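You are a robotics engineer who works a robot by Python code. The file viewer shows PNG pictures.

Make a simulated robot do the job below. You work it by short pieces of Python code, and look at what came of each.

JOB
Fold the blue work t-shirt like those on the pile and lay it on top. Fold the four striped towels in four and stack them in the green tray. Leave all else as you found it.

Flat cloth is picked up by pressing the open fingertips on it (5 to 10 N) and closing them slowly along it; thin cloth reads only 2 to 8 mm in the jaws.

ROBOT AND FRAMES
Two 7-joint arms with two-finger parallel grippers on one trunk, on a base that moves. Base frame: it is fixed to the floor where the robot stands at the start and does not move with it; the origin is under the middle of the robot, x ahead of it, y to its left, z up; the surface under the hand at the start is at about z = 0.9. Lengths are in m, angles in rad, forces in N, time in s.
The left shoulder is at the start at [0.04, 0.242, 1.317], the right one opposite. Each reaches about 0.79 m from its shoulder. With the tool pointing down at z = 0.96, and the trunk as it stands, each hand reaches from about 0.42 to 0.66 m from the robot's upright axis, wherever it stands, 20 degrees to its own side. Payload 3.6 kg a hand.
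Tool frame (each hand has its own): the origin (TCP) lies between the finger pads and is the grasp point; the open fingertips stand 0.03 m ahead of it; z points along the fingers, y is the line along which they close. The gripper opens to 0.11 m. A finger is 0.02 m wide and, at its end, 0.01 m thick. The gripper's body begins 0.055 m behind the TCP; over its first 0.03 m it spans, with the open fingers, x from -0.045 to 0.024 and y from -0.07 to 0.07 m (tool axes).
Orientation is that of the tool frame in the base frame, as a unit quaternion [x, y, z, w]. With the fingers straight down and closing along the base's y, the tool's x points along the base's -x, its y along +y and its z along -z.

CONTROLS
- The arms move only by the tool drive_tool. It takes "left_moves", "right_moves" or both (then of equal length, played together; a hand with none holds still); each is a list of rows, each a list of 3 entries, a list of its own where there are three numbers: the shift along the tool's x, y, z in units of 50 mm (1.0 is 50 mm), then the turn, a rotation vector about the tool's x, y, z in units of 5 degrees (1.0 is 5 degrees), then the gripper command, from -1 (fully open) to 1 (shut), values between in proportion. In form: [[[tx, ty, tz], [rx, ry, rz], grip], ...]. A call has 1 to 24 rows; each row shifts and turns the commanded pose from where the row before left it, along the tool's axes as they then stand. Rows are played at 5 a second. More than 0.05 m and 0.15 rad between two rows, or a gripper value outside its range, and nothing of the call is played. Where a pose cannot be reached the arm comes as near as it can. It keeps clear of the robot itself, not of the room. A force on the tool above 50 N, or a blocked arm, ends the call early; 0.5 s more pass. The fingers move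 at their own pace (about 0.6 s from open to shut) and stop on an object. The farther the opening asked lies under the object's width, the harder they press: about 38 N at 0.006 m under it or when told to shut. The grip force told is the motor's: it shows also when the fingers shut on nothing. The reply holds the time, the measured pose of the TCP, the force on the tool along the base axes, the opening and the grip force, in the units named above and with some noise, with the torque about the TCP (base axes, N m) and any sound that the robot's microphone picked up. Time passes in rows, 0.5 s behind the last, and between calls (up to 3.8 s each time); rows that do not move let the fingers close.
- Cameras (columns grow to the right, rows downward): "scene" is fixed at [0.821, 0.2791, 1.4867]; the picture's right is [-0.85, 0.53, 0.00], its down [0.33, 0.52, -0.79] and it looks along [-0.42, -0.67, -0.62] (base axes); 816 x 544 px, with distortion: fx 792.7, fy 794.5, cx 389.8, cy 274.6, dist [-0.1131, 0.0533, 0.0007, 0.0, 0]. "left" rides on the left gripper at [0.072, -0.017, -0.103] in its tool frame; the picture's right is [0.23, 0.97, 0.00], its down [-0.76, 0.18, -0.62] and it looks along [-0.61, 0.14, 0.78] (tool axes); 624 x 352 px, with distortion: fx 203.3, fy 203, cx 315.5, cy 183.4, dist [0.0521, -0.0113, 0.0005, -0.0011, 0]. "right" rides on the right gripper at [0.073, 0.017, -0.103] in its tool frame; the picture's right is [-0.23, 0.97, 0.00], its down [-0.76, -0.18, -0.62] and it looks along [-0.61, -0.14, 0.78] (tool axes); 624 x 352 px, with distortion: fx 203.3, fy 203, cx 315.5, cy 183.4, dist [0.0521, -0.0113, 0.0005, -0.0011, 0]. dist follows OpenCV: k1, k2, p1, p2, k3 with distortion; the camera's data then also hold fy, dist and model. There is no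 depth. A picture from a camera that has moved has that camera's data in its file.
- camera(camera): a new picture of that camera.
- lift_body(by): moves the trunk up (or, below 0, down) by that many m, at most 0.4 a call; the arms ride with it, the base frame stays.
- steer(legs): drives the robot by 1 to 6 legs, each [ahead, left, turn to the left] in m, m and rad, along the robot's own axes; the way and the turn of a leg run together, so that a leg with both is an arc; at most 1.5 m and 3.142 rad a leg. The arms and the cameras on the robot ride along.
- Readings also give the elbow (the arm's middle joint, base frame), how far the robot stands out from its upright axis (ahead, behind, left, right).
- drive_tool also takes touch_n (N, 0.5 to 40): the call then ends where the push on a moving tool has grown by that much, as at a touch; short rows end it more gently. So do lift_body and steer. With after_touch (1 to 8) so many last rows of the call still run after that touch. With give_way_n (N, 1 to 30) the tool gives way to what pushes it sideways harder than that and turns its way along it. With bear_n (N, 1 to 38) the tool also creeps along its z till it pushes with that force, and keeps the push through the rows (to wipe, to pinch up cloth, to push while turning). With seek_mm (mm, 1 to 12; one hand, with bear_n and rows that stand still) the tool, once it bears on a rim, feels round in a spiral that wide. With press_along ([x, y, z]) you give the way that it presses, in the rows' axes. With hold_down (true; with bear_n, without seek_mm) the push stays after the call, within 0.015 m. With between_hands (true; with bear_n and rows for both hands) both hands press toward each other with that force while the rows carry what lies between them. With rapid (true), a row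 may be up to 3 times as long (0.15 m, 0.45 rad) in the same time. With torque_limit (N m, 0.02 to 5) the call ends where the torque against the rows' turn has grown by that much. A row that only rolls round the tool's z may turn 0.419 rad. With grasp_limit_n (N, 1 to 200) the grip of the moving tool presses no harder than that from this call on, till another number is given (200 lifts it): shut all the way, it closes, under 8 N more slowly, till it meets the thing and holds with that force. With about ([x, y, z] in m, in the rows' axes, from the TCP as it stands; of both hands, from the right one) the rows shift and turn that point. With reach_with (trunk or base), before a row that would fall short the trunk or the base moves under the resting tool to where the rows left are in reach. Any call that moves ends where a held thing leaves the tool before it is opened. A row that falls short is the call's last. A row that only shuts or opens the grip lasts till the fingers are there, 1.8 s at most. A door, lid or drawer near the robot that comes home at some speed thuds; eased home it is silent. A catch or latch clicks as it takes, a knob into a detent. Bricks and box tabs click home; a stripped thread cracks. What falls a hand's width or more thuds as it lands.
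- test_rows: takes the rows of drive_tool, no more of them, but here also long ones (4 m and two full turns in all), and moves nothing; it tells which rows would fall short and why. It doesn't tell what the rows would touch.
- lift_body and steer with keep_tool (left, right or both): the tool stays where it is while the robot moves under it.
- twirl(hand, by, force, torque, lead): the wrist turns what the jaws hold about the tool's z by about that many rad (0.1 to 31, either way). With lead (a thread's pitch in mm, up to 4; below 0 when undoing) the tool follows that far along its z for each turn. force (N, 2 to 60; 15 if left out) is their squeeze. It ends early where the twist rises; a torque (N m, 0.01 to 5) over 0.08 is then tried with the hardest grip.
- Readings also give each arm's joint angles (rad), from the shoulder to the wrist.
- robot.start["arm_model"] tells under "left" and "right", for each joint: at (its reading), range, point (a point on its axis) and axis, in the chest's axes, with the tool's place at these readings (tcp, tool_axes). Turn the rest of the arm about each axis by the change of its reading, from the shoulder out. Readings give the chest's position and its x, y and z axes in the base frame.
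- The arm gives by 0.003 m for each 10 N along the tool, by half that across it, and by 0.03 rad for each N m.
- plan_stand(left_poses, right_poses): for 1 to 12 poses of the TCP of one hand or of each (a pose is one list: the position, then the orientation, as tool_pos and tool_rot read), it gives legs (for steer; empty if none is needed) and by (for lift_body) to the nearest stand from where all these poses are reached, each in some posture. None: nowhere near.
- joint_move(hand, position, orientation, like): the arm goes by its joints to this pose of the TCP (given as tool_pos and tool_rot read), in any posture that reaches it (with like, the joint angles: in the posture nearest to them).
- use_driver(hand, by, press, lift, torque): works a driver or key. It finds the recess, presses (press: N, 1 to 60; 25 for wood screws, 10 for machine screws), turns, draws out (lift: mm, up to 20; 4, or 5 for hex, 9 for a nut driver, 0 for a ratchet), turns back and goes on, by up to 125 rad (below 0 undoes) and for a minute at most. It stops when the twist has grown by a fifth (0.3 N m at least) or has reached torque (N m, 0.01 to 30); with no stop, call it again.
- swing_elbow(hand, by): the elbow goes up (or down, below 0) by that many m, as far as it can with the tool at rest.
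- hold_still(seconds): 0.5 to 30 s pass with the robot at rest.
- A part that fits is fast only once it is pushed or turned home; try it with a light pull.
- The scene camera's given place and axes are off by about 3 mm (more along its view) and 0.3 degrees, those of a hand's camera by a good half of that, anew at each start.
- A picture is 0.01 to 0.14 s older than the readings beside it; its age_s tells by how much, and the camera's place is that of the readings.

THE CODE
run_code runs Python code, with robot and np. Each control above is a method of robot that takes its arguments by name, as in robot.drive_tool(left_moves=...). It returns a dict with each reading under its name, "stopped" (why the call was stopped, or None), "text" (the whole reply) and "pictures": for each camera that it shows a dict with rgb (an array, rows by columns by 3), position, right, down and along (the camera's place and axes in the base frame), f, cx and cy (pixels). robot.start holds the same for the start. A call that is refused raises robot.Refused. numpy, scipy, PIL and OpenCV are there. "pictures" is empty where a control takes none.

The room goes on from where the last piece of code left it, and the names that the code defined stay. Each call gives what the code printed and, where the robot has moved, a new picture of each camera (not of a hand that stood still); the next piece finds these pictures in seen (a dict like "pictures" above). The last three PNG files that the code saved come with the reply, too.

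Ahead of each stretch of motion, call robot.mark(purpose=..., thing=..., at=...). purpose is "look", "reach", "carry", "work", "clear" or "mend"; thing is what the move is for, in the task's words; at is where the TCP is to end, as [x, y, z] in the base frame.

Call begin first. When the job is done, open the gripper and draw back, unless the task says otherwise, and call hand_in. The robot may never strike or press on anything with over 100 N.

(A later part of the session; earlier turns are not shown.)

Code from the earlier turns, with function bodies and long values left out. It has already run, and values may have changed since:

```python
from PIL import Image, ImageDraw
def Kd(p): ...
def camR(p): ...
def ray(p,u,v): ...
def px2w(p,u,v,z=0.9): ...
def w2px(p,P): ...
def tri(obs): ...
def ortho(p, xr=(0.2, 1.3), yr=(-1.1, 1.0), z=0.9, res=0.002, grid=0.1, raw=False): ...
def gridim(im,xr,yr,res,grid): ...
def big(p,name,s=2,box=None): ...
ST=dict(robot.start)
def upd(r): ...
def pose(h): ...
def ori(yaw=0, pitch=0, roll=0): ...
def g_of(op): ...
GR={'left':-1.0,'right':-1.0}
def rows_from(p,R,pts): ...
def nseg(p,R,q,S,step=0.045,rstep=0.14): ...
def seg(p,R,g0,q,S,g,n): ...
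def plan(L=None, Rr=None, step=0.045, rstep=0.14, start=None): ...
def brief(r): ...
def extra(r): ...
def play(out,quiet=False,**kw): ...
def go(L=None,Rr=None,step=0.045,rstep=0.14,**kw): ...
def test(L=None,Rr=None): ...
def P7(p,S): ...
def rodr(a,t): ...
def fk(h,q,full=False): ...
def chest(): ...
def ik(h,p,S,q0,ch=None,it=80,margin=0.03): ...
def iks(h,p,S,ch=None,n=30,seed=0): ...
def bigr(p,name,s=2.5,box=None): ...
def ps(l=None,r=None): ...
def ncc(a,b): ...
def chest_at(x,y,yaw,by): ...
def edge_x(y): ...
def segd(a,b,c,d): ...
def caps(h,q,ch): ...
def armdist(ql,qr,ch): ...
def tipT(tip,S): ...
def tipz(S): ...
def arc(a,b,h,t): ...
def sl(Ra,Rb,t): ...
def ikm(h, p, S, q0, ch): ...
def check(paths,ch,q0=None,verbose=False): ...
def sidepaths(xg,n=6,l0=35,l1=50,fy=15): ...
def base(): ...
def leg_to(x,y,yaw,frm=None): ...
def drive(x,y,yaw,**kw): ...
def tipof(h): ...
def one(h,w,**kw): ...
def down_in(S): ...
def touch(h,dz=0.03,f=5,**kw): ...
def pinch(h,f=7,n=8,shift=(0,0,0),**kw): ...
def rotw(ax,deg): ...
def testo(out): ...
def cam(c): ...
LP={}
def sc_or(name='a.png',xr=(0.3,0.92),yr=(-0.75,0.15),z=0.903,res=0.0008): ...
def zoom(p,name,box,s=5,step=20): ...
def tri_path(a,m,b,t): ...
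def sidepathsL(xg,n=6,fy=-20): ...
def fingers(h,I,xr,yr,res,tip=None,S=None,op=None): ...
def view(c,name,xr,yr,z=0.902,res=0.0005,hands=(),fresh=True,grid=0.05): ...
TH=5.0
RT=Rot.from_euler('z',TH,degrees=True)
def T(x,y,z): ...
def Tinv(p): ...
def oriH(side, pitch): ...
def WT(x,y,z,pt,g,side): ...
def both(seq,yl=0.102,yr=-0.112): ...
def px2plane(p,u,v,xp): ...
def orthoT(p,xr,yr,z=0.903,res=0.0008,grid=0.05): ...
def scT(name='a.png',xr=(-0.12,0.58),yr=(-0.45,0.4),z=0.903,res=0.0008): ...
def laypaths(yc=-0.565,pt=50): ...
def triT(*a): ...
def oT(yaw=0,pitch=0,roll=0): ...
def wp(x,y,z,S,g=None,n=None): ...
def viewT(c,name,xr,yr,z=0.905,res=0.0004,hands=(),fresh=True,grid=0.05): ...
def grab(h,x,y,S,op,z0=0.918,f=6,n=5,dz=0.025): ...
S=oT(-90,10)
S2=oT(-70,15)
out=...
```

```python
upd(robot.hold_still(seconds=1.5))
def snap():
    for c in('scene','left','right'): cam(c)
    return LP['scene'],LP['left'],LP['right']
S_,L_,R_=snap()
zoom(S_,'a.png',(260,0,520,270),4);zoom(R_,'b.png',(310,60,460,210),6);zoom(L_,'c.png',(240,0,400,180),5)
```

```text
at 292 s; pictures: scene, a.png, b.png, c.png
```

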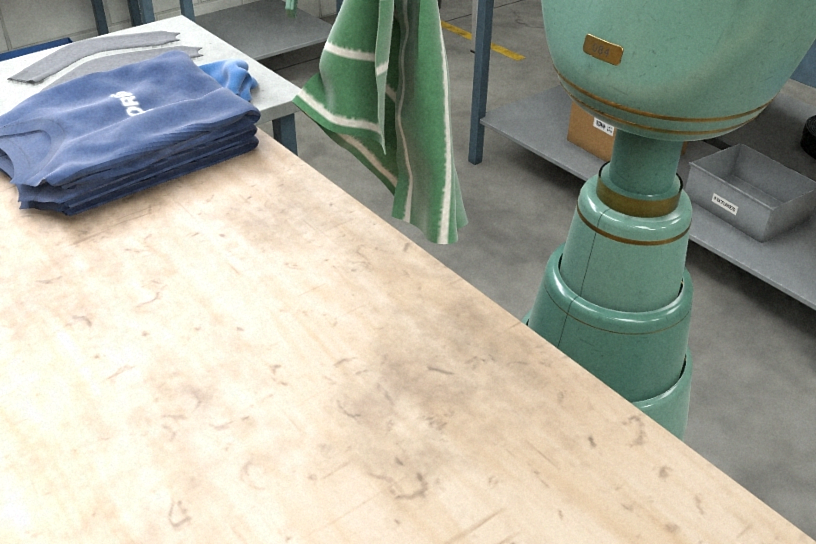

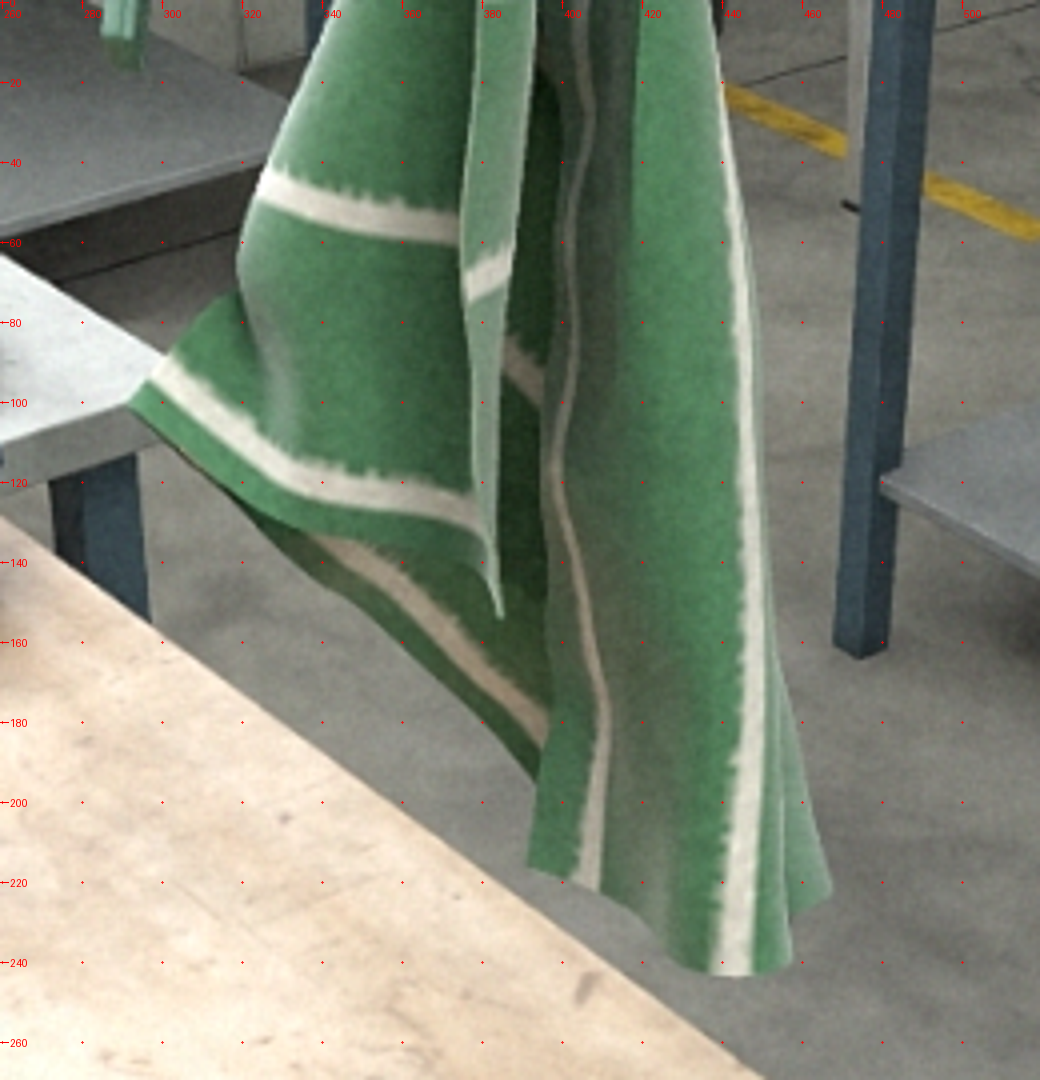

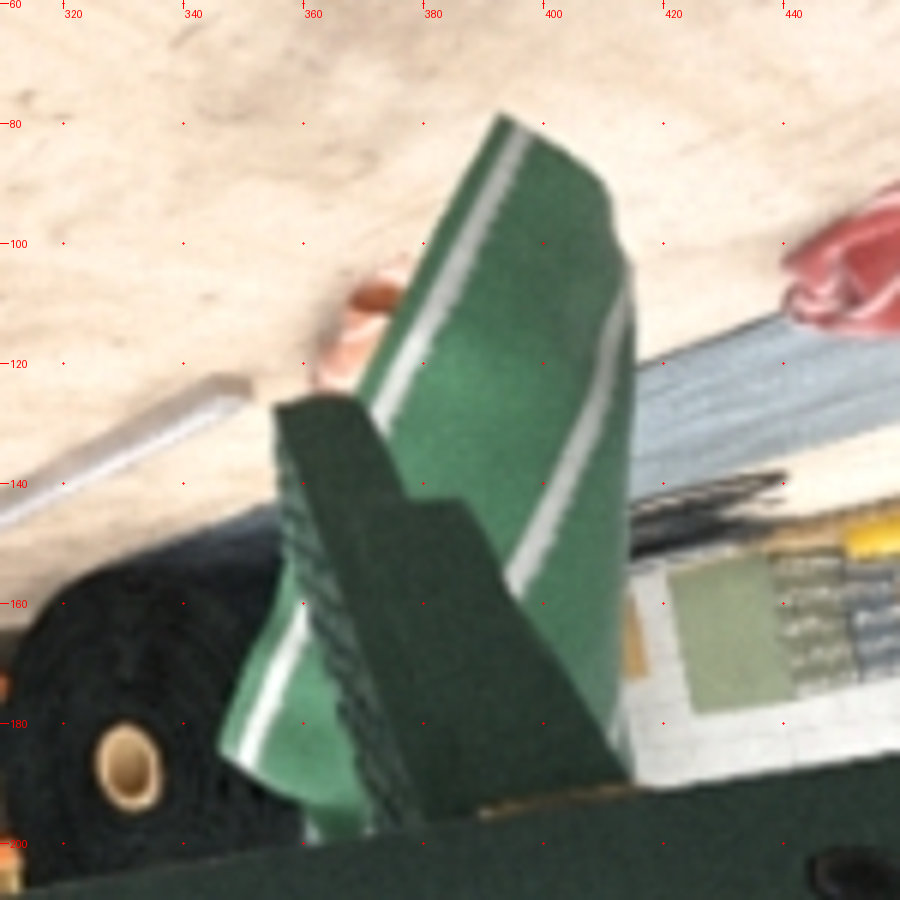

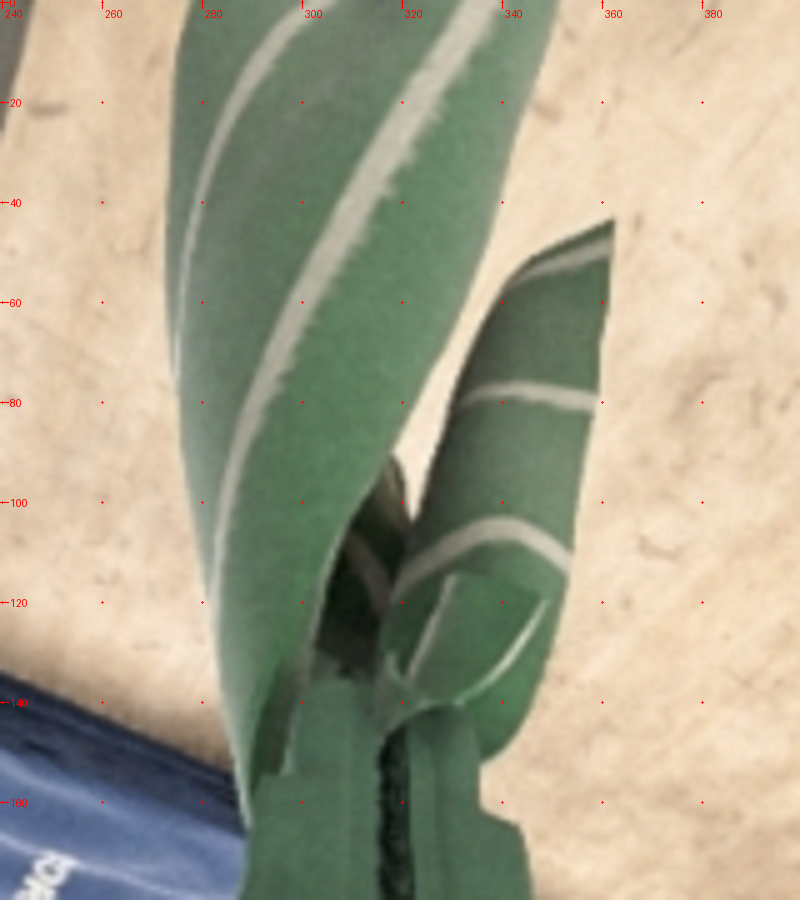

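```python
print(Tinv(tipof('left')))
print('B');B=triT((S_,385,154),(L_,362,43))
print('s4 edge');triT((S_,376.5,73),(L_,358.5,81))
print('F');triT((S_,291,101),(R_,346,184))
def rayT(p,u,v): return Tinv(p['position']),RT.inv().apply(ray(p,u,v))
def atdist(p,u,v,c,d):
    o,r=rayT(p,u,v);w=o-c;b=w@r;disc=b*b-(w@w-d*d)
    return [o+r*(-b+s*np.sqrt(disc)) for s in(-1,1)] if disc>0 else None
o,r=rayT(S_,391,216)
for z in(1.1,1.08,1.06,1.04):print('D',o+r*(z-o[2])/r[2])
o,r=rayT(R_,393,78)
for y in(-0.03,0,0.03):print('C',o+r*(y-o[1])/r[1])
```

```text
[0.127 0.037 1.345]
B
[0.166 0.066 1.156] [3.1 2.6]
s4 edge
[0.165 0.053 1.225] [4.2 3.5]
F
[ 0.196 -0.03   1.176] [0.1 0. ]
D [0.168 0.081 1.1  ]
D [0.15  0.057 1.08 ]
D [0.132 0.033 1.06 ]
D [0.113 0.009 1.04 ]
C [ 0.055 -0.03   1.016]
C [0.069 0.    1.001]
C [0.082 0.03  0.987]
at 292 s; pictures: none, as the robot has not moved
```

```python
robot.mark(purpose='reach',thing='second corner of the green striped towel',at=list(T(0.09,-0.03,1.12)))
out=plan([wp(0.115,0.035,1.32,oT(-135,8),1),wp(0.10,0.03,1.30,oT(-205,0),1)],[wp(0.03,-0.20,1.135,oT(60,68),g_of(0.06)),wp(0.05,-0.135,1.125,oT(70,85),g_of(0.06))],rstep=0.12)
print(len(out['left']))
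if testo(out): play(out)
upd(robot.hold_still(seconds=1.5))
S_,L_,R_=snap()
zoom(S_,'a.png',(300,0,600,300),3.5);zoom(R_,'b.png',(210,20,430,220),5)
```

```text
21
every row is in reach
  | left joints allow a turn about the tool's z of: [1.745, -5.236] | right joints allow a turn about the tool's z of: [4.712, -2.269]
t=296.4 stopped=None
 left p=[ 0.45  -0.266  1.33 ] F=[-0.1  0.2 -0.5] open=0.0025 gf=37.0
 right p=[ 0.407 -0.463  1.128] F=[ 0.8 -0.3 -0.1] open=0.0601 gf=0.1
at 299 s; pictures: scene, right, left, a.png, b.png
```

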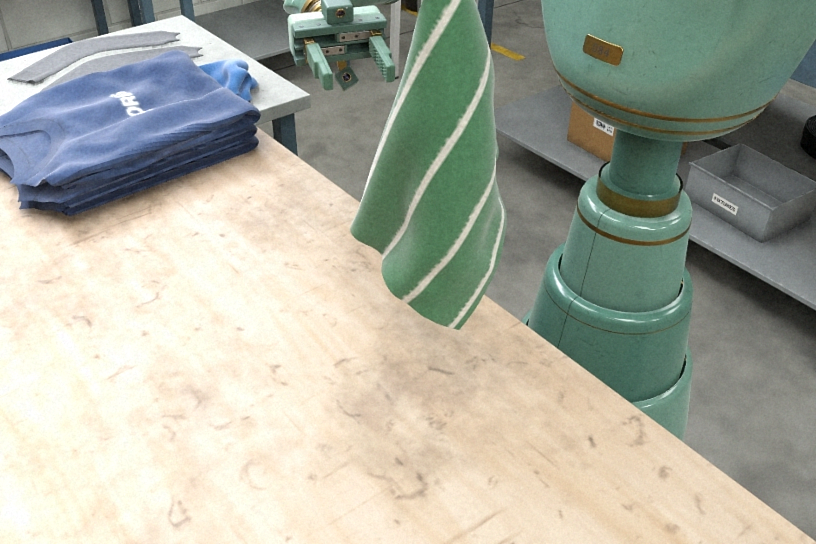

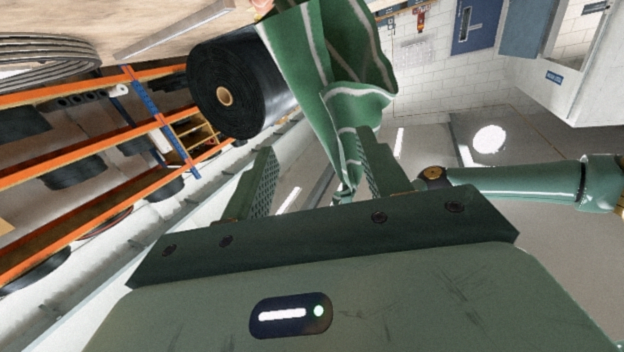

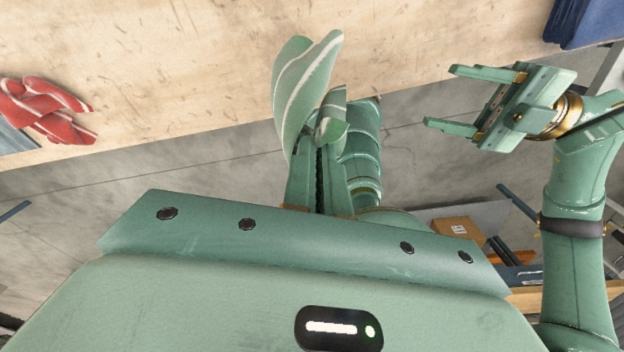

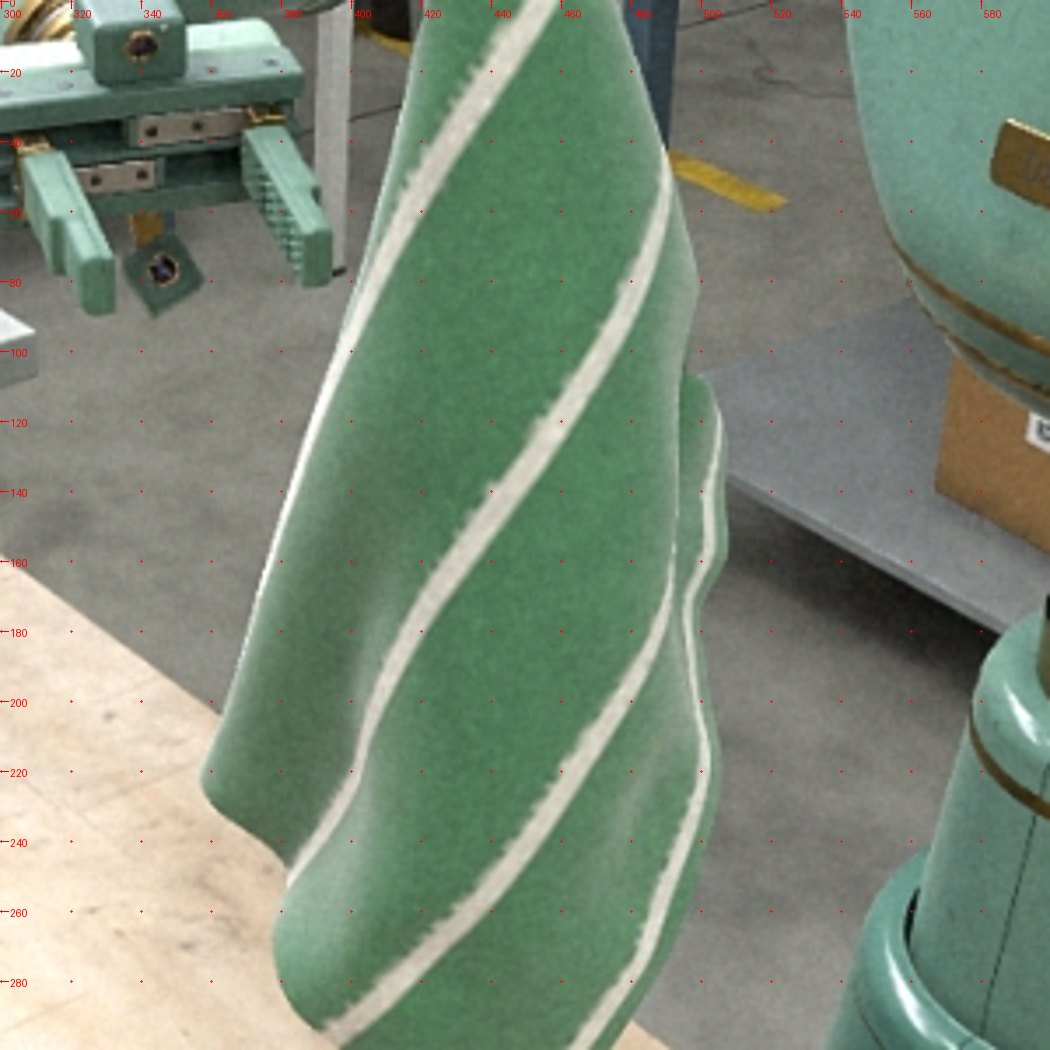

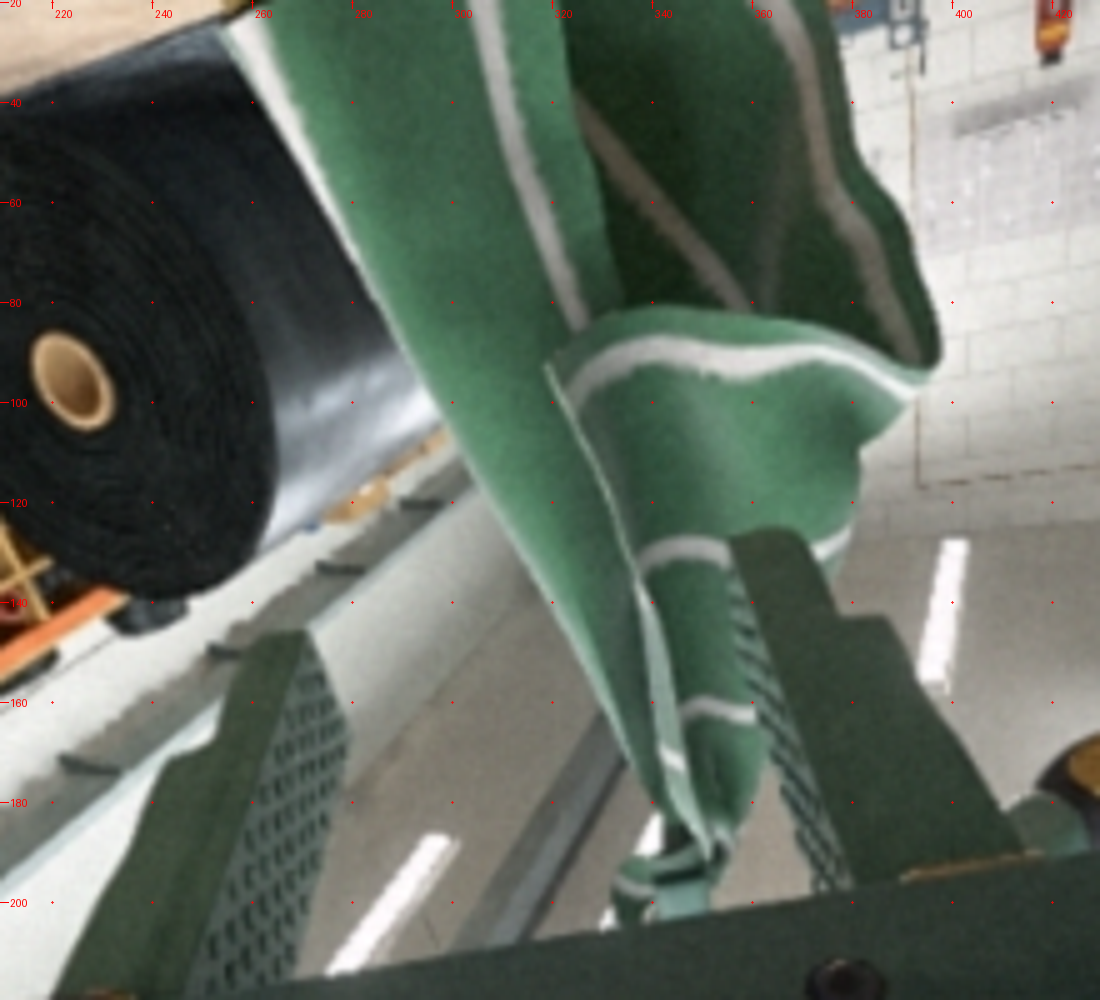

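```python
zoom(L_,'a.png',(290,50,380,160),8)
B=triT((R_,319,92),(L_,346,85))
E4=triT((R_,337,134),(L_,346.5,106))
```

```text
[ 0.089 -0.014  1.106] [1.4 1.3]
[ 0.079 -0.007  1.163] [1.3 1.5]
at 299 s; pictures: a.png
```

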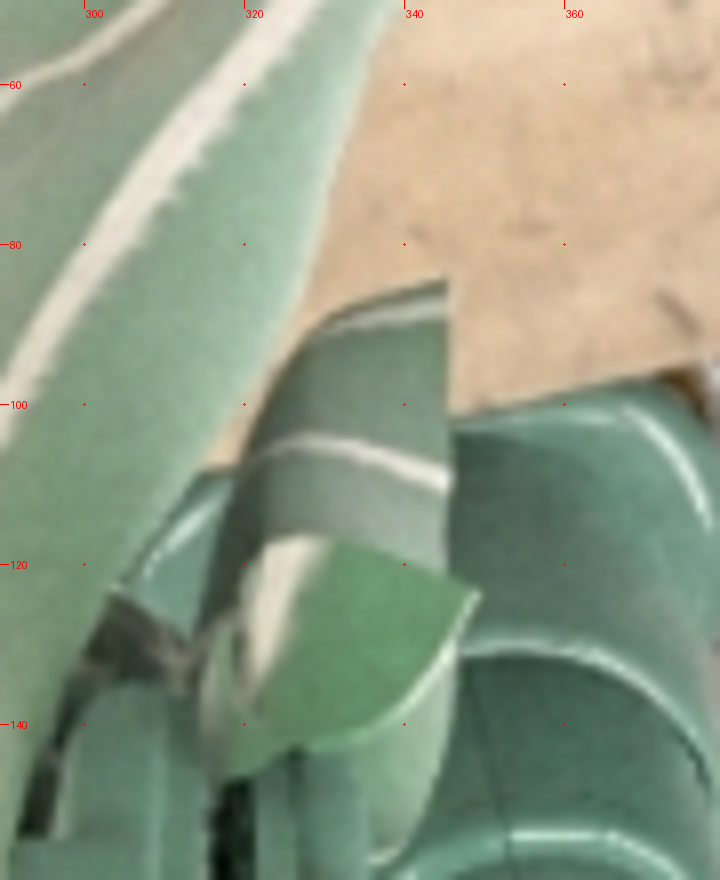

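```python
S=oT(72,85)
go(Rr=[wp(0.078,-0.04,1.124,S,g_of(0.04)),wp(0.094,0.009,1.124,S)],step=0.02,quiet=True)
go(Rr=[(None,None,1,3)])
zoom(cam('right'),'b.png',(210,20,430,220),5)
```

```text
| right joints allow a turn about the tool's z of: [4.712, -2.094]
t=302.9 stopped=None
 left p=[ 0.451 -0.266  1.33 ] F=[ 0.1  0.  -0.6] open=0.0025 gf=37.1
 right p=[ 0.438 -0.316  1.127] F=[ 0.7 -0.3 -0.1] open=0.0020 gf=38.3
at 304 s; pictures: scene, right, b.png
```

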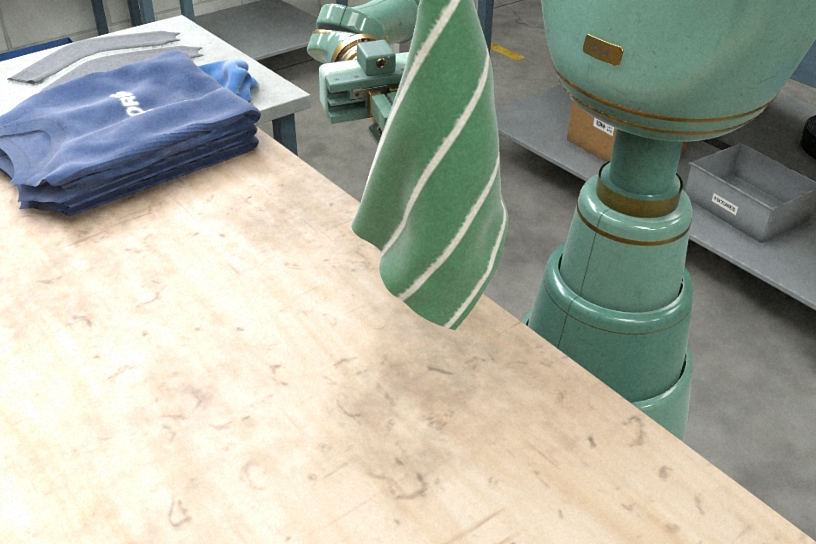

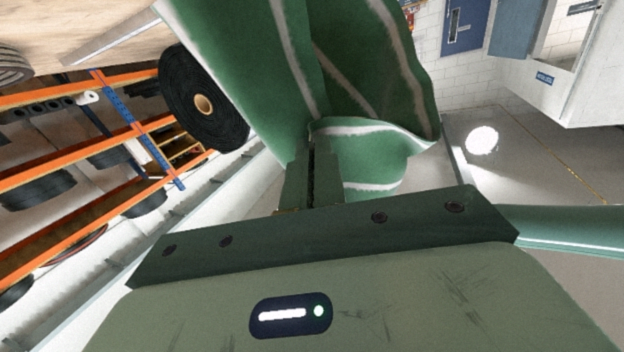

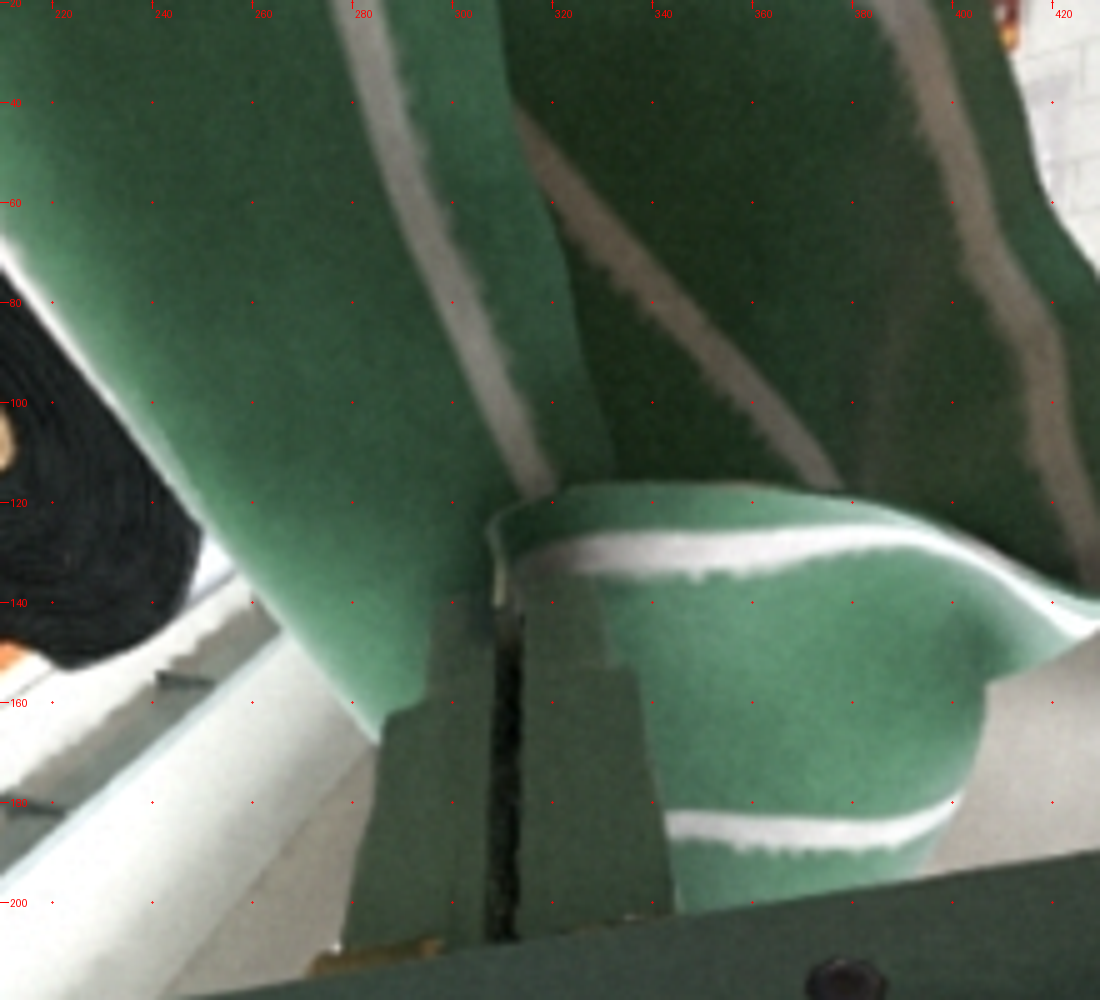

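```python
robot.mark(purpose='work',thing='spread the green striped towel',at=list(T(0.13,-0.09,1.26)))
out=plan([wp(0.11,0.065,1.285,oT(-160,8),1),wp(0.13,0.09,1.26,oT(-110,22),1)],[wp(0.10,-0.065,1.175,oT(82,55),1),wp(0.13,-0.09,1.26,oT(90,22),1)],rstep=0.11)
if testo(out): play(out)
upd(robot.hold_still(seconds=1.0))
S_,L_,R_=snap()
```

```text
every row is in reach
  | left joints allow a turn about the tool's z of: [2.967, -3.84] | right joints allow a turn about the tool's z of: [3.491, -3.491]
t=307.6 stopped=None
 left p=[ 0.478 -0.193  1.288] F=[ 0.1  0.  -0.3] open=0.0024 gf=36.4
 right p=[ 0.491 -0.394  1.288] F=[0.1 0.7 0.1] open=0.0020 gf=38.1
at 309 s; pictures: scene, right, left
```

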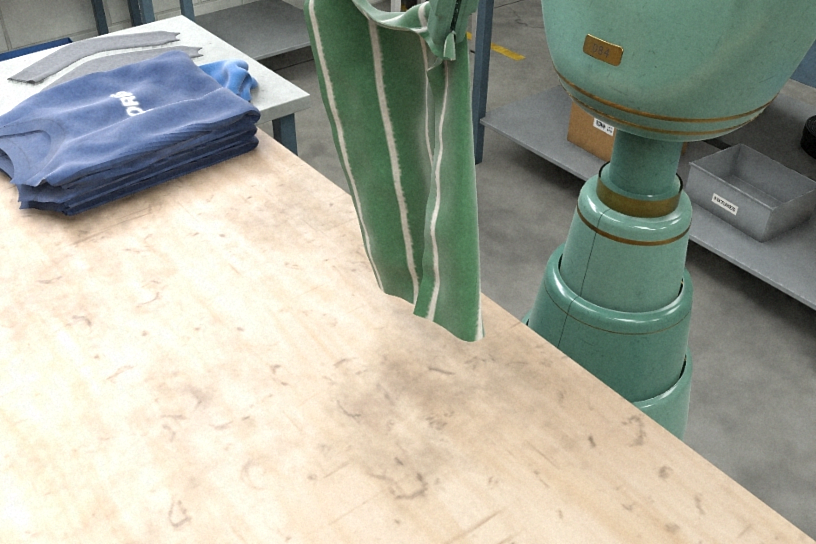

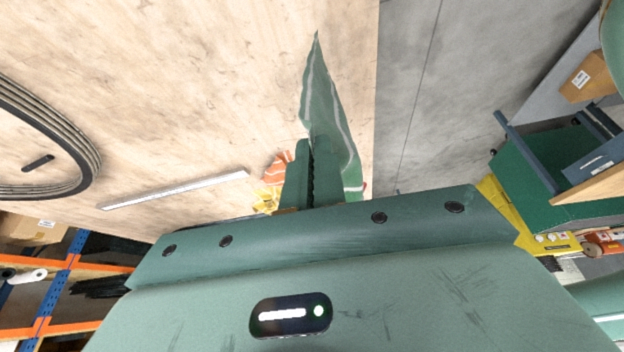

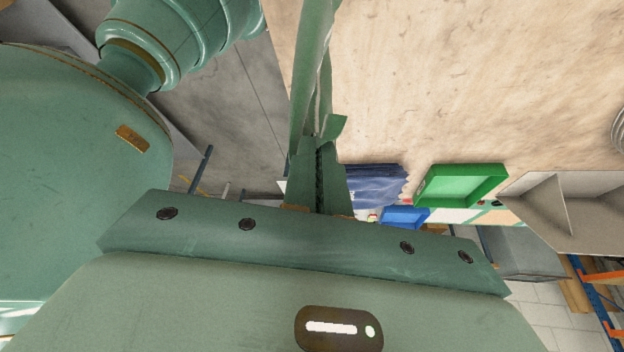

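```python
zoom(S_,'a.png',(280,0,520,360),3)
go([wp(0.13,0.108,1.25,oT(-110,22),1)],[wp(0.13,-0.105,1.25,oT(90,22),1)],step=0.008,touch_n=3)
print(Tinv(tipof('left')),Tinv(tipof('right')))
S_,L_,R_=snap()
zoom(S_,'b.png',(280,0,540,380),3)
```

```text
| left joints allow a turn about the tool's z of: [2.967, -3.84] | right joints allow a turn about the tool's z of: [3.491, -3.491] | stopped in row 3 (left hand): the force on the tool changed by as much as was asked; the commanded pose now lies on the row's line, as far along as the tool got
t=310.4 stopped=stopped in row 3 (left hand): the force on the tool changed by as much as was asked; the commanded pose now lies on the row's line, as far along as the tool got
 left p=[ 0.477 -0.183  1.282] F=[ 0.2 -2.  -0.5] open=0.0025 gf=37.0
 right p=[ 0.492 -0.402  1.282] F=[-0.1  2.3  0. ] open=0.0020 gf=38.0
[0.13  0.1   1.254] [ 0.13  -0.098  1.254]
at 312 s; pictures: scene, right, left, a.png, b.png
```

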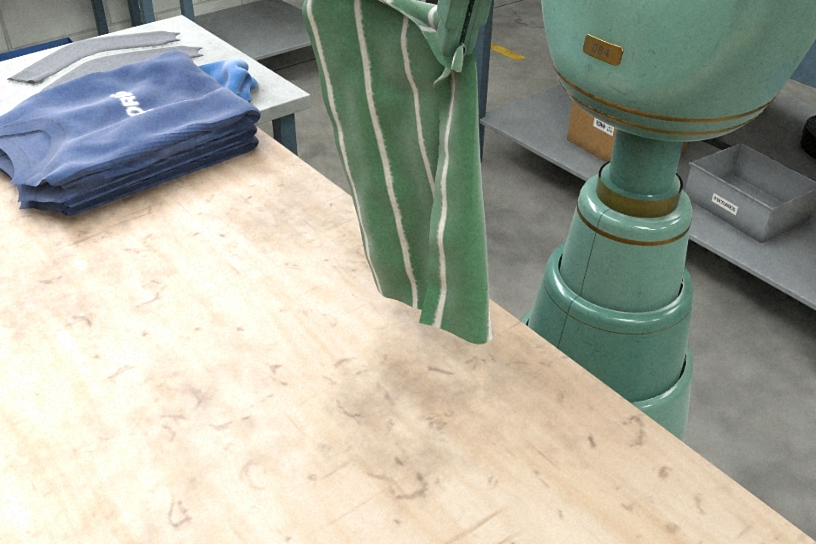

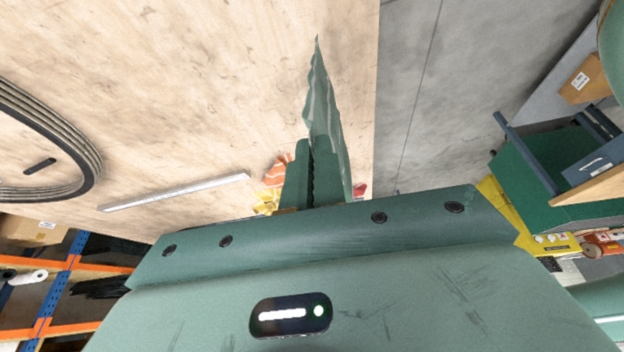

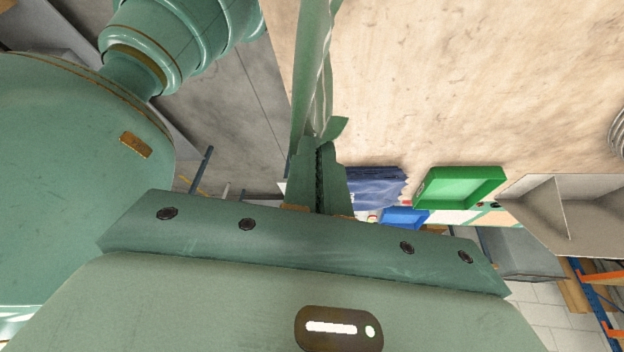

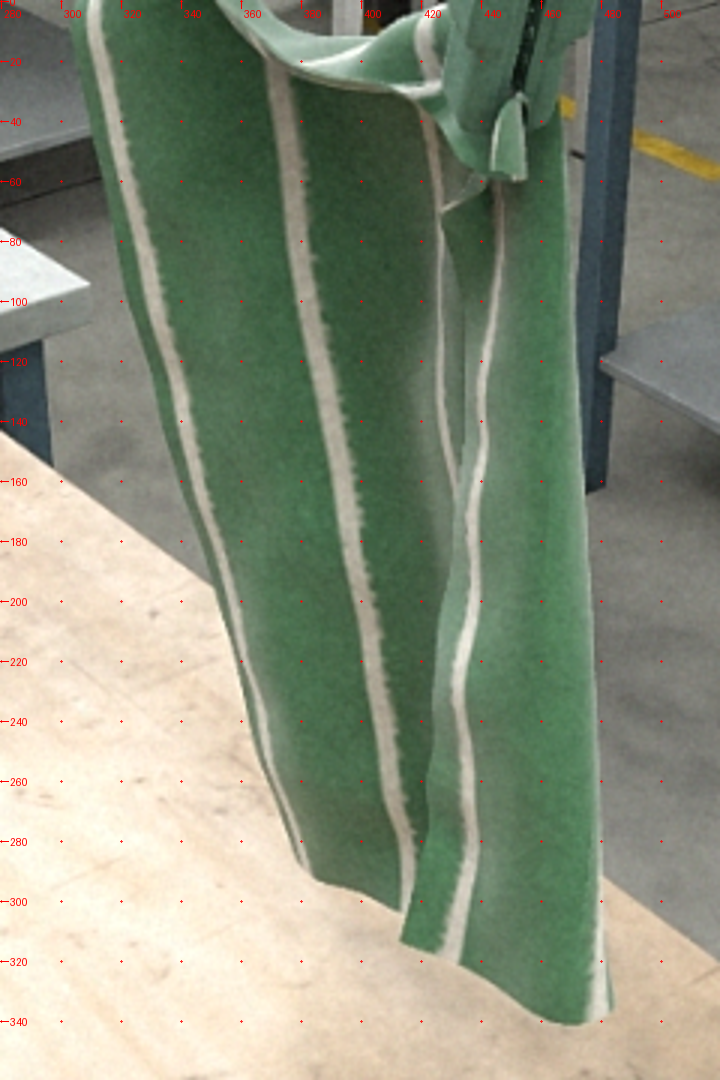

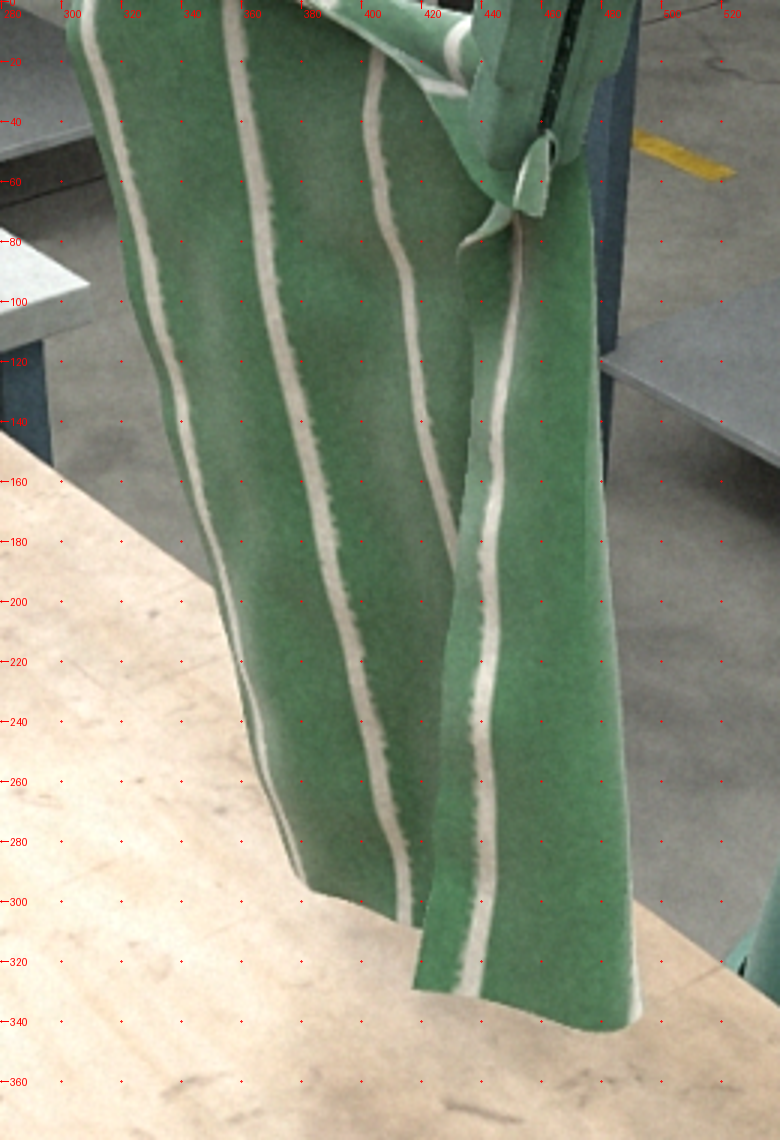

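```python
def onx(p,u,v,x):
    o,r=rayT(p,u,v);return o+r*(x-o[0])/r[0]
def onz(p,u,v,z):
    o,r=rayT(p,u,v);return o+r*(z-o[2])/r[2]
triT((S_,381,295),(R_,317,35))
for x in(0.11,0.13,0.15): print(x,'D',onx(S_,417,328,x),'left',onx(S_,493,338,x),'top',onx(S_,474,55,x))
zoom(L_,'a.png',(250,0,390,190),5);zoom(R_,'b.png',(260,20,400,210),5)
```

```text
[ 0.114 -0.013  0.921] [2.6 1.6]
0.11 D [0.11  0.051 0.917] left [0.11  0.163 0.984] top [0.11  0.112 1.244]
0.13 D [0.13  0.075 0.945] left [0.13  0.181 1.009] top [0.13  0.133 1.256]
0.15 D [0.15  0.099 0.973] left [0.15  0.2   1.033] top [0.15  0.154 1.268]
at 312 s; pictures: a.png, b.png
```

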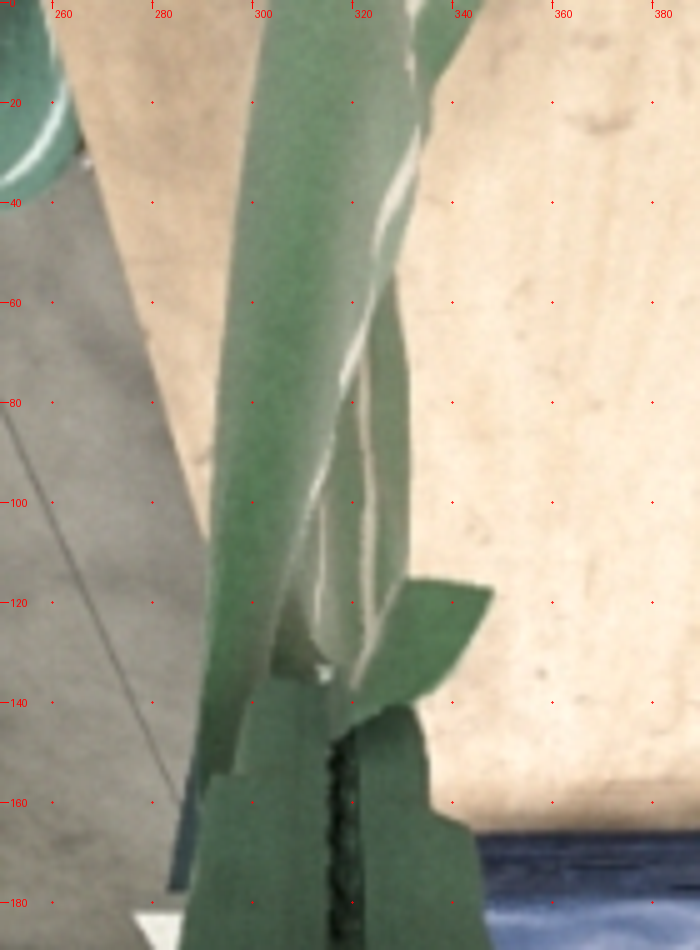

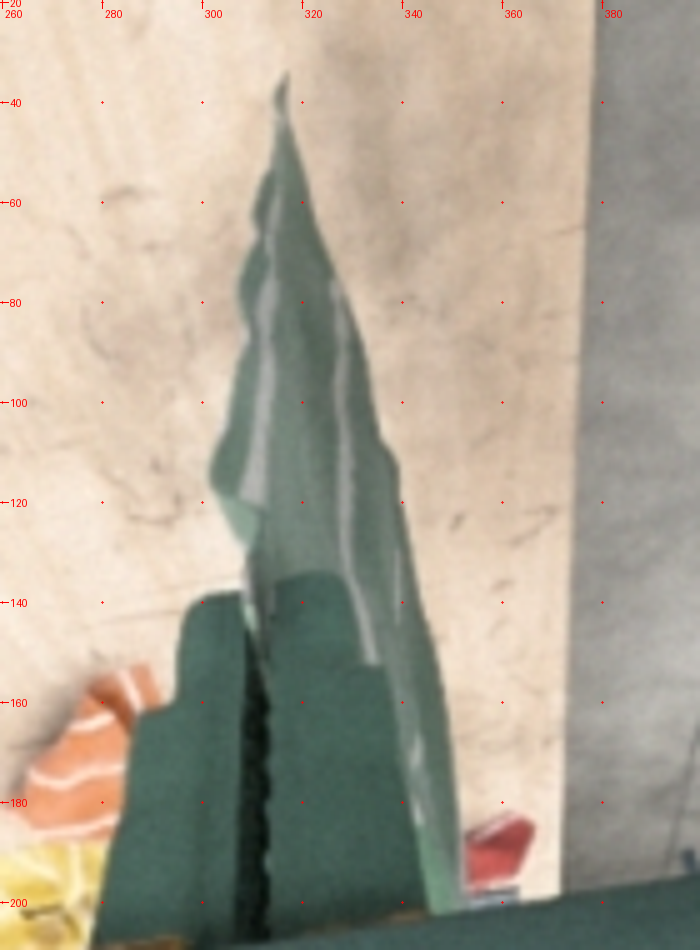

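```python
import inspect
snap()
print(GR)
for h in ['left','right']:
    print(h, Tinv(tipof(h)), pose(h))
```

```text
{'left': np.float64(1.0), 'right': np.float64(1.0)}
left [0.13  0.1   1.254] (array([ 0.477, -0.183,  1.282]), Rotation.from_matrix(array([[ 0.239,  0.966, -0.095],
                            [ 0.895, -0.257, -0.365],
                            [-0.378,  0.002, -0.926]])))
right [ 0.13  -0.098  1.254] (array([ 0.492, -0.402,  1.282]), Rotation.from_matrix(array([[ 0.085, -0.996, -0.03 ],
                            [-0.923, -0.09 ,  0.375],
                            [-0.376, -0.005, -0.927]])))
at 312 s; pictures: none, as the robot has not moved
```

```python
Image.fromarray(LP['scene']['rgb']).resize((1632,1088),Image.BICUBIC).save('a.png')
Image.fromarray(LP['left']['rgb']).resize((1248,704),Image.BICUBIC).save('b.png')
Image.fromarray(LP['right']['rgb']).resize((1248,704),Image.BICUBIC).save('c.png')
```

```text
at 312 s; pictures: a.png, b.png, c.png
```

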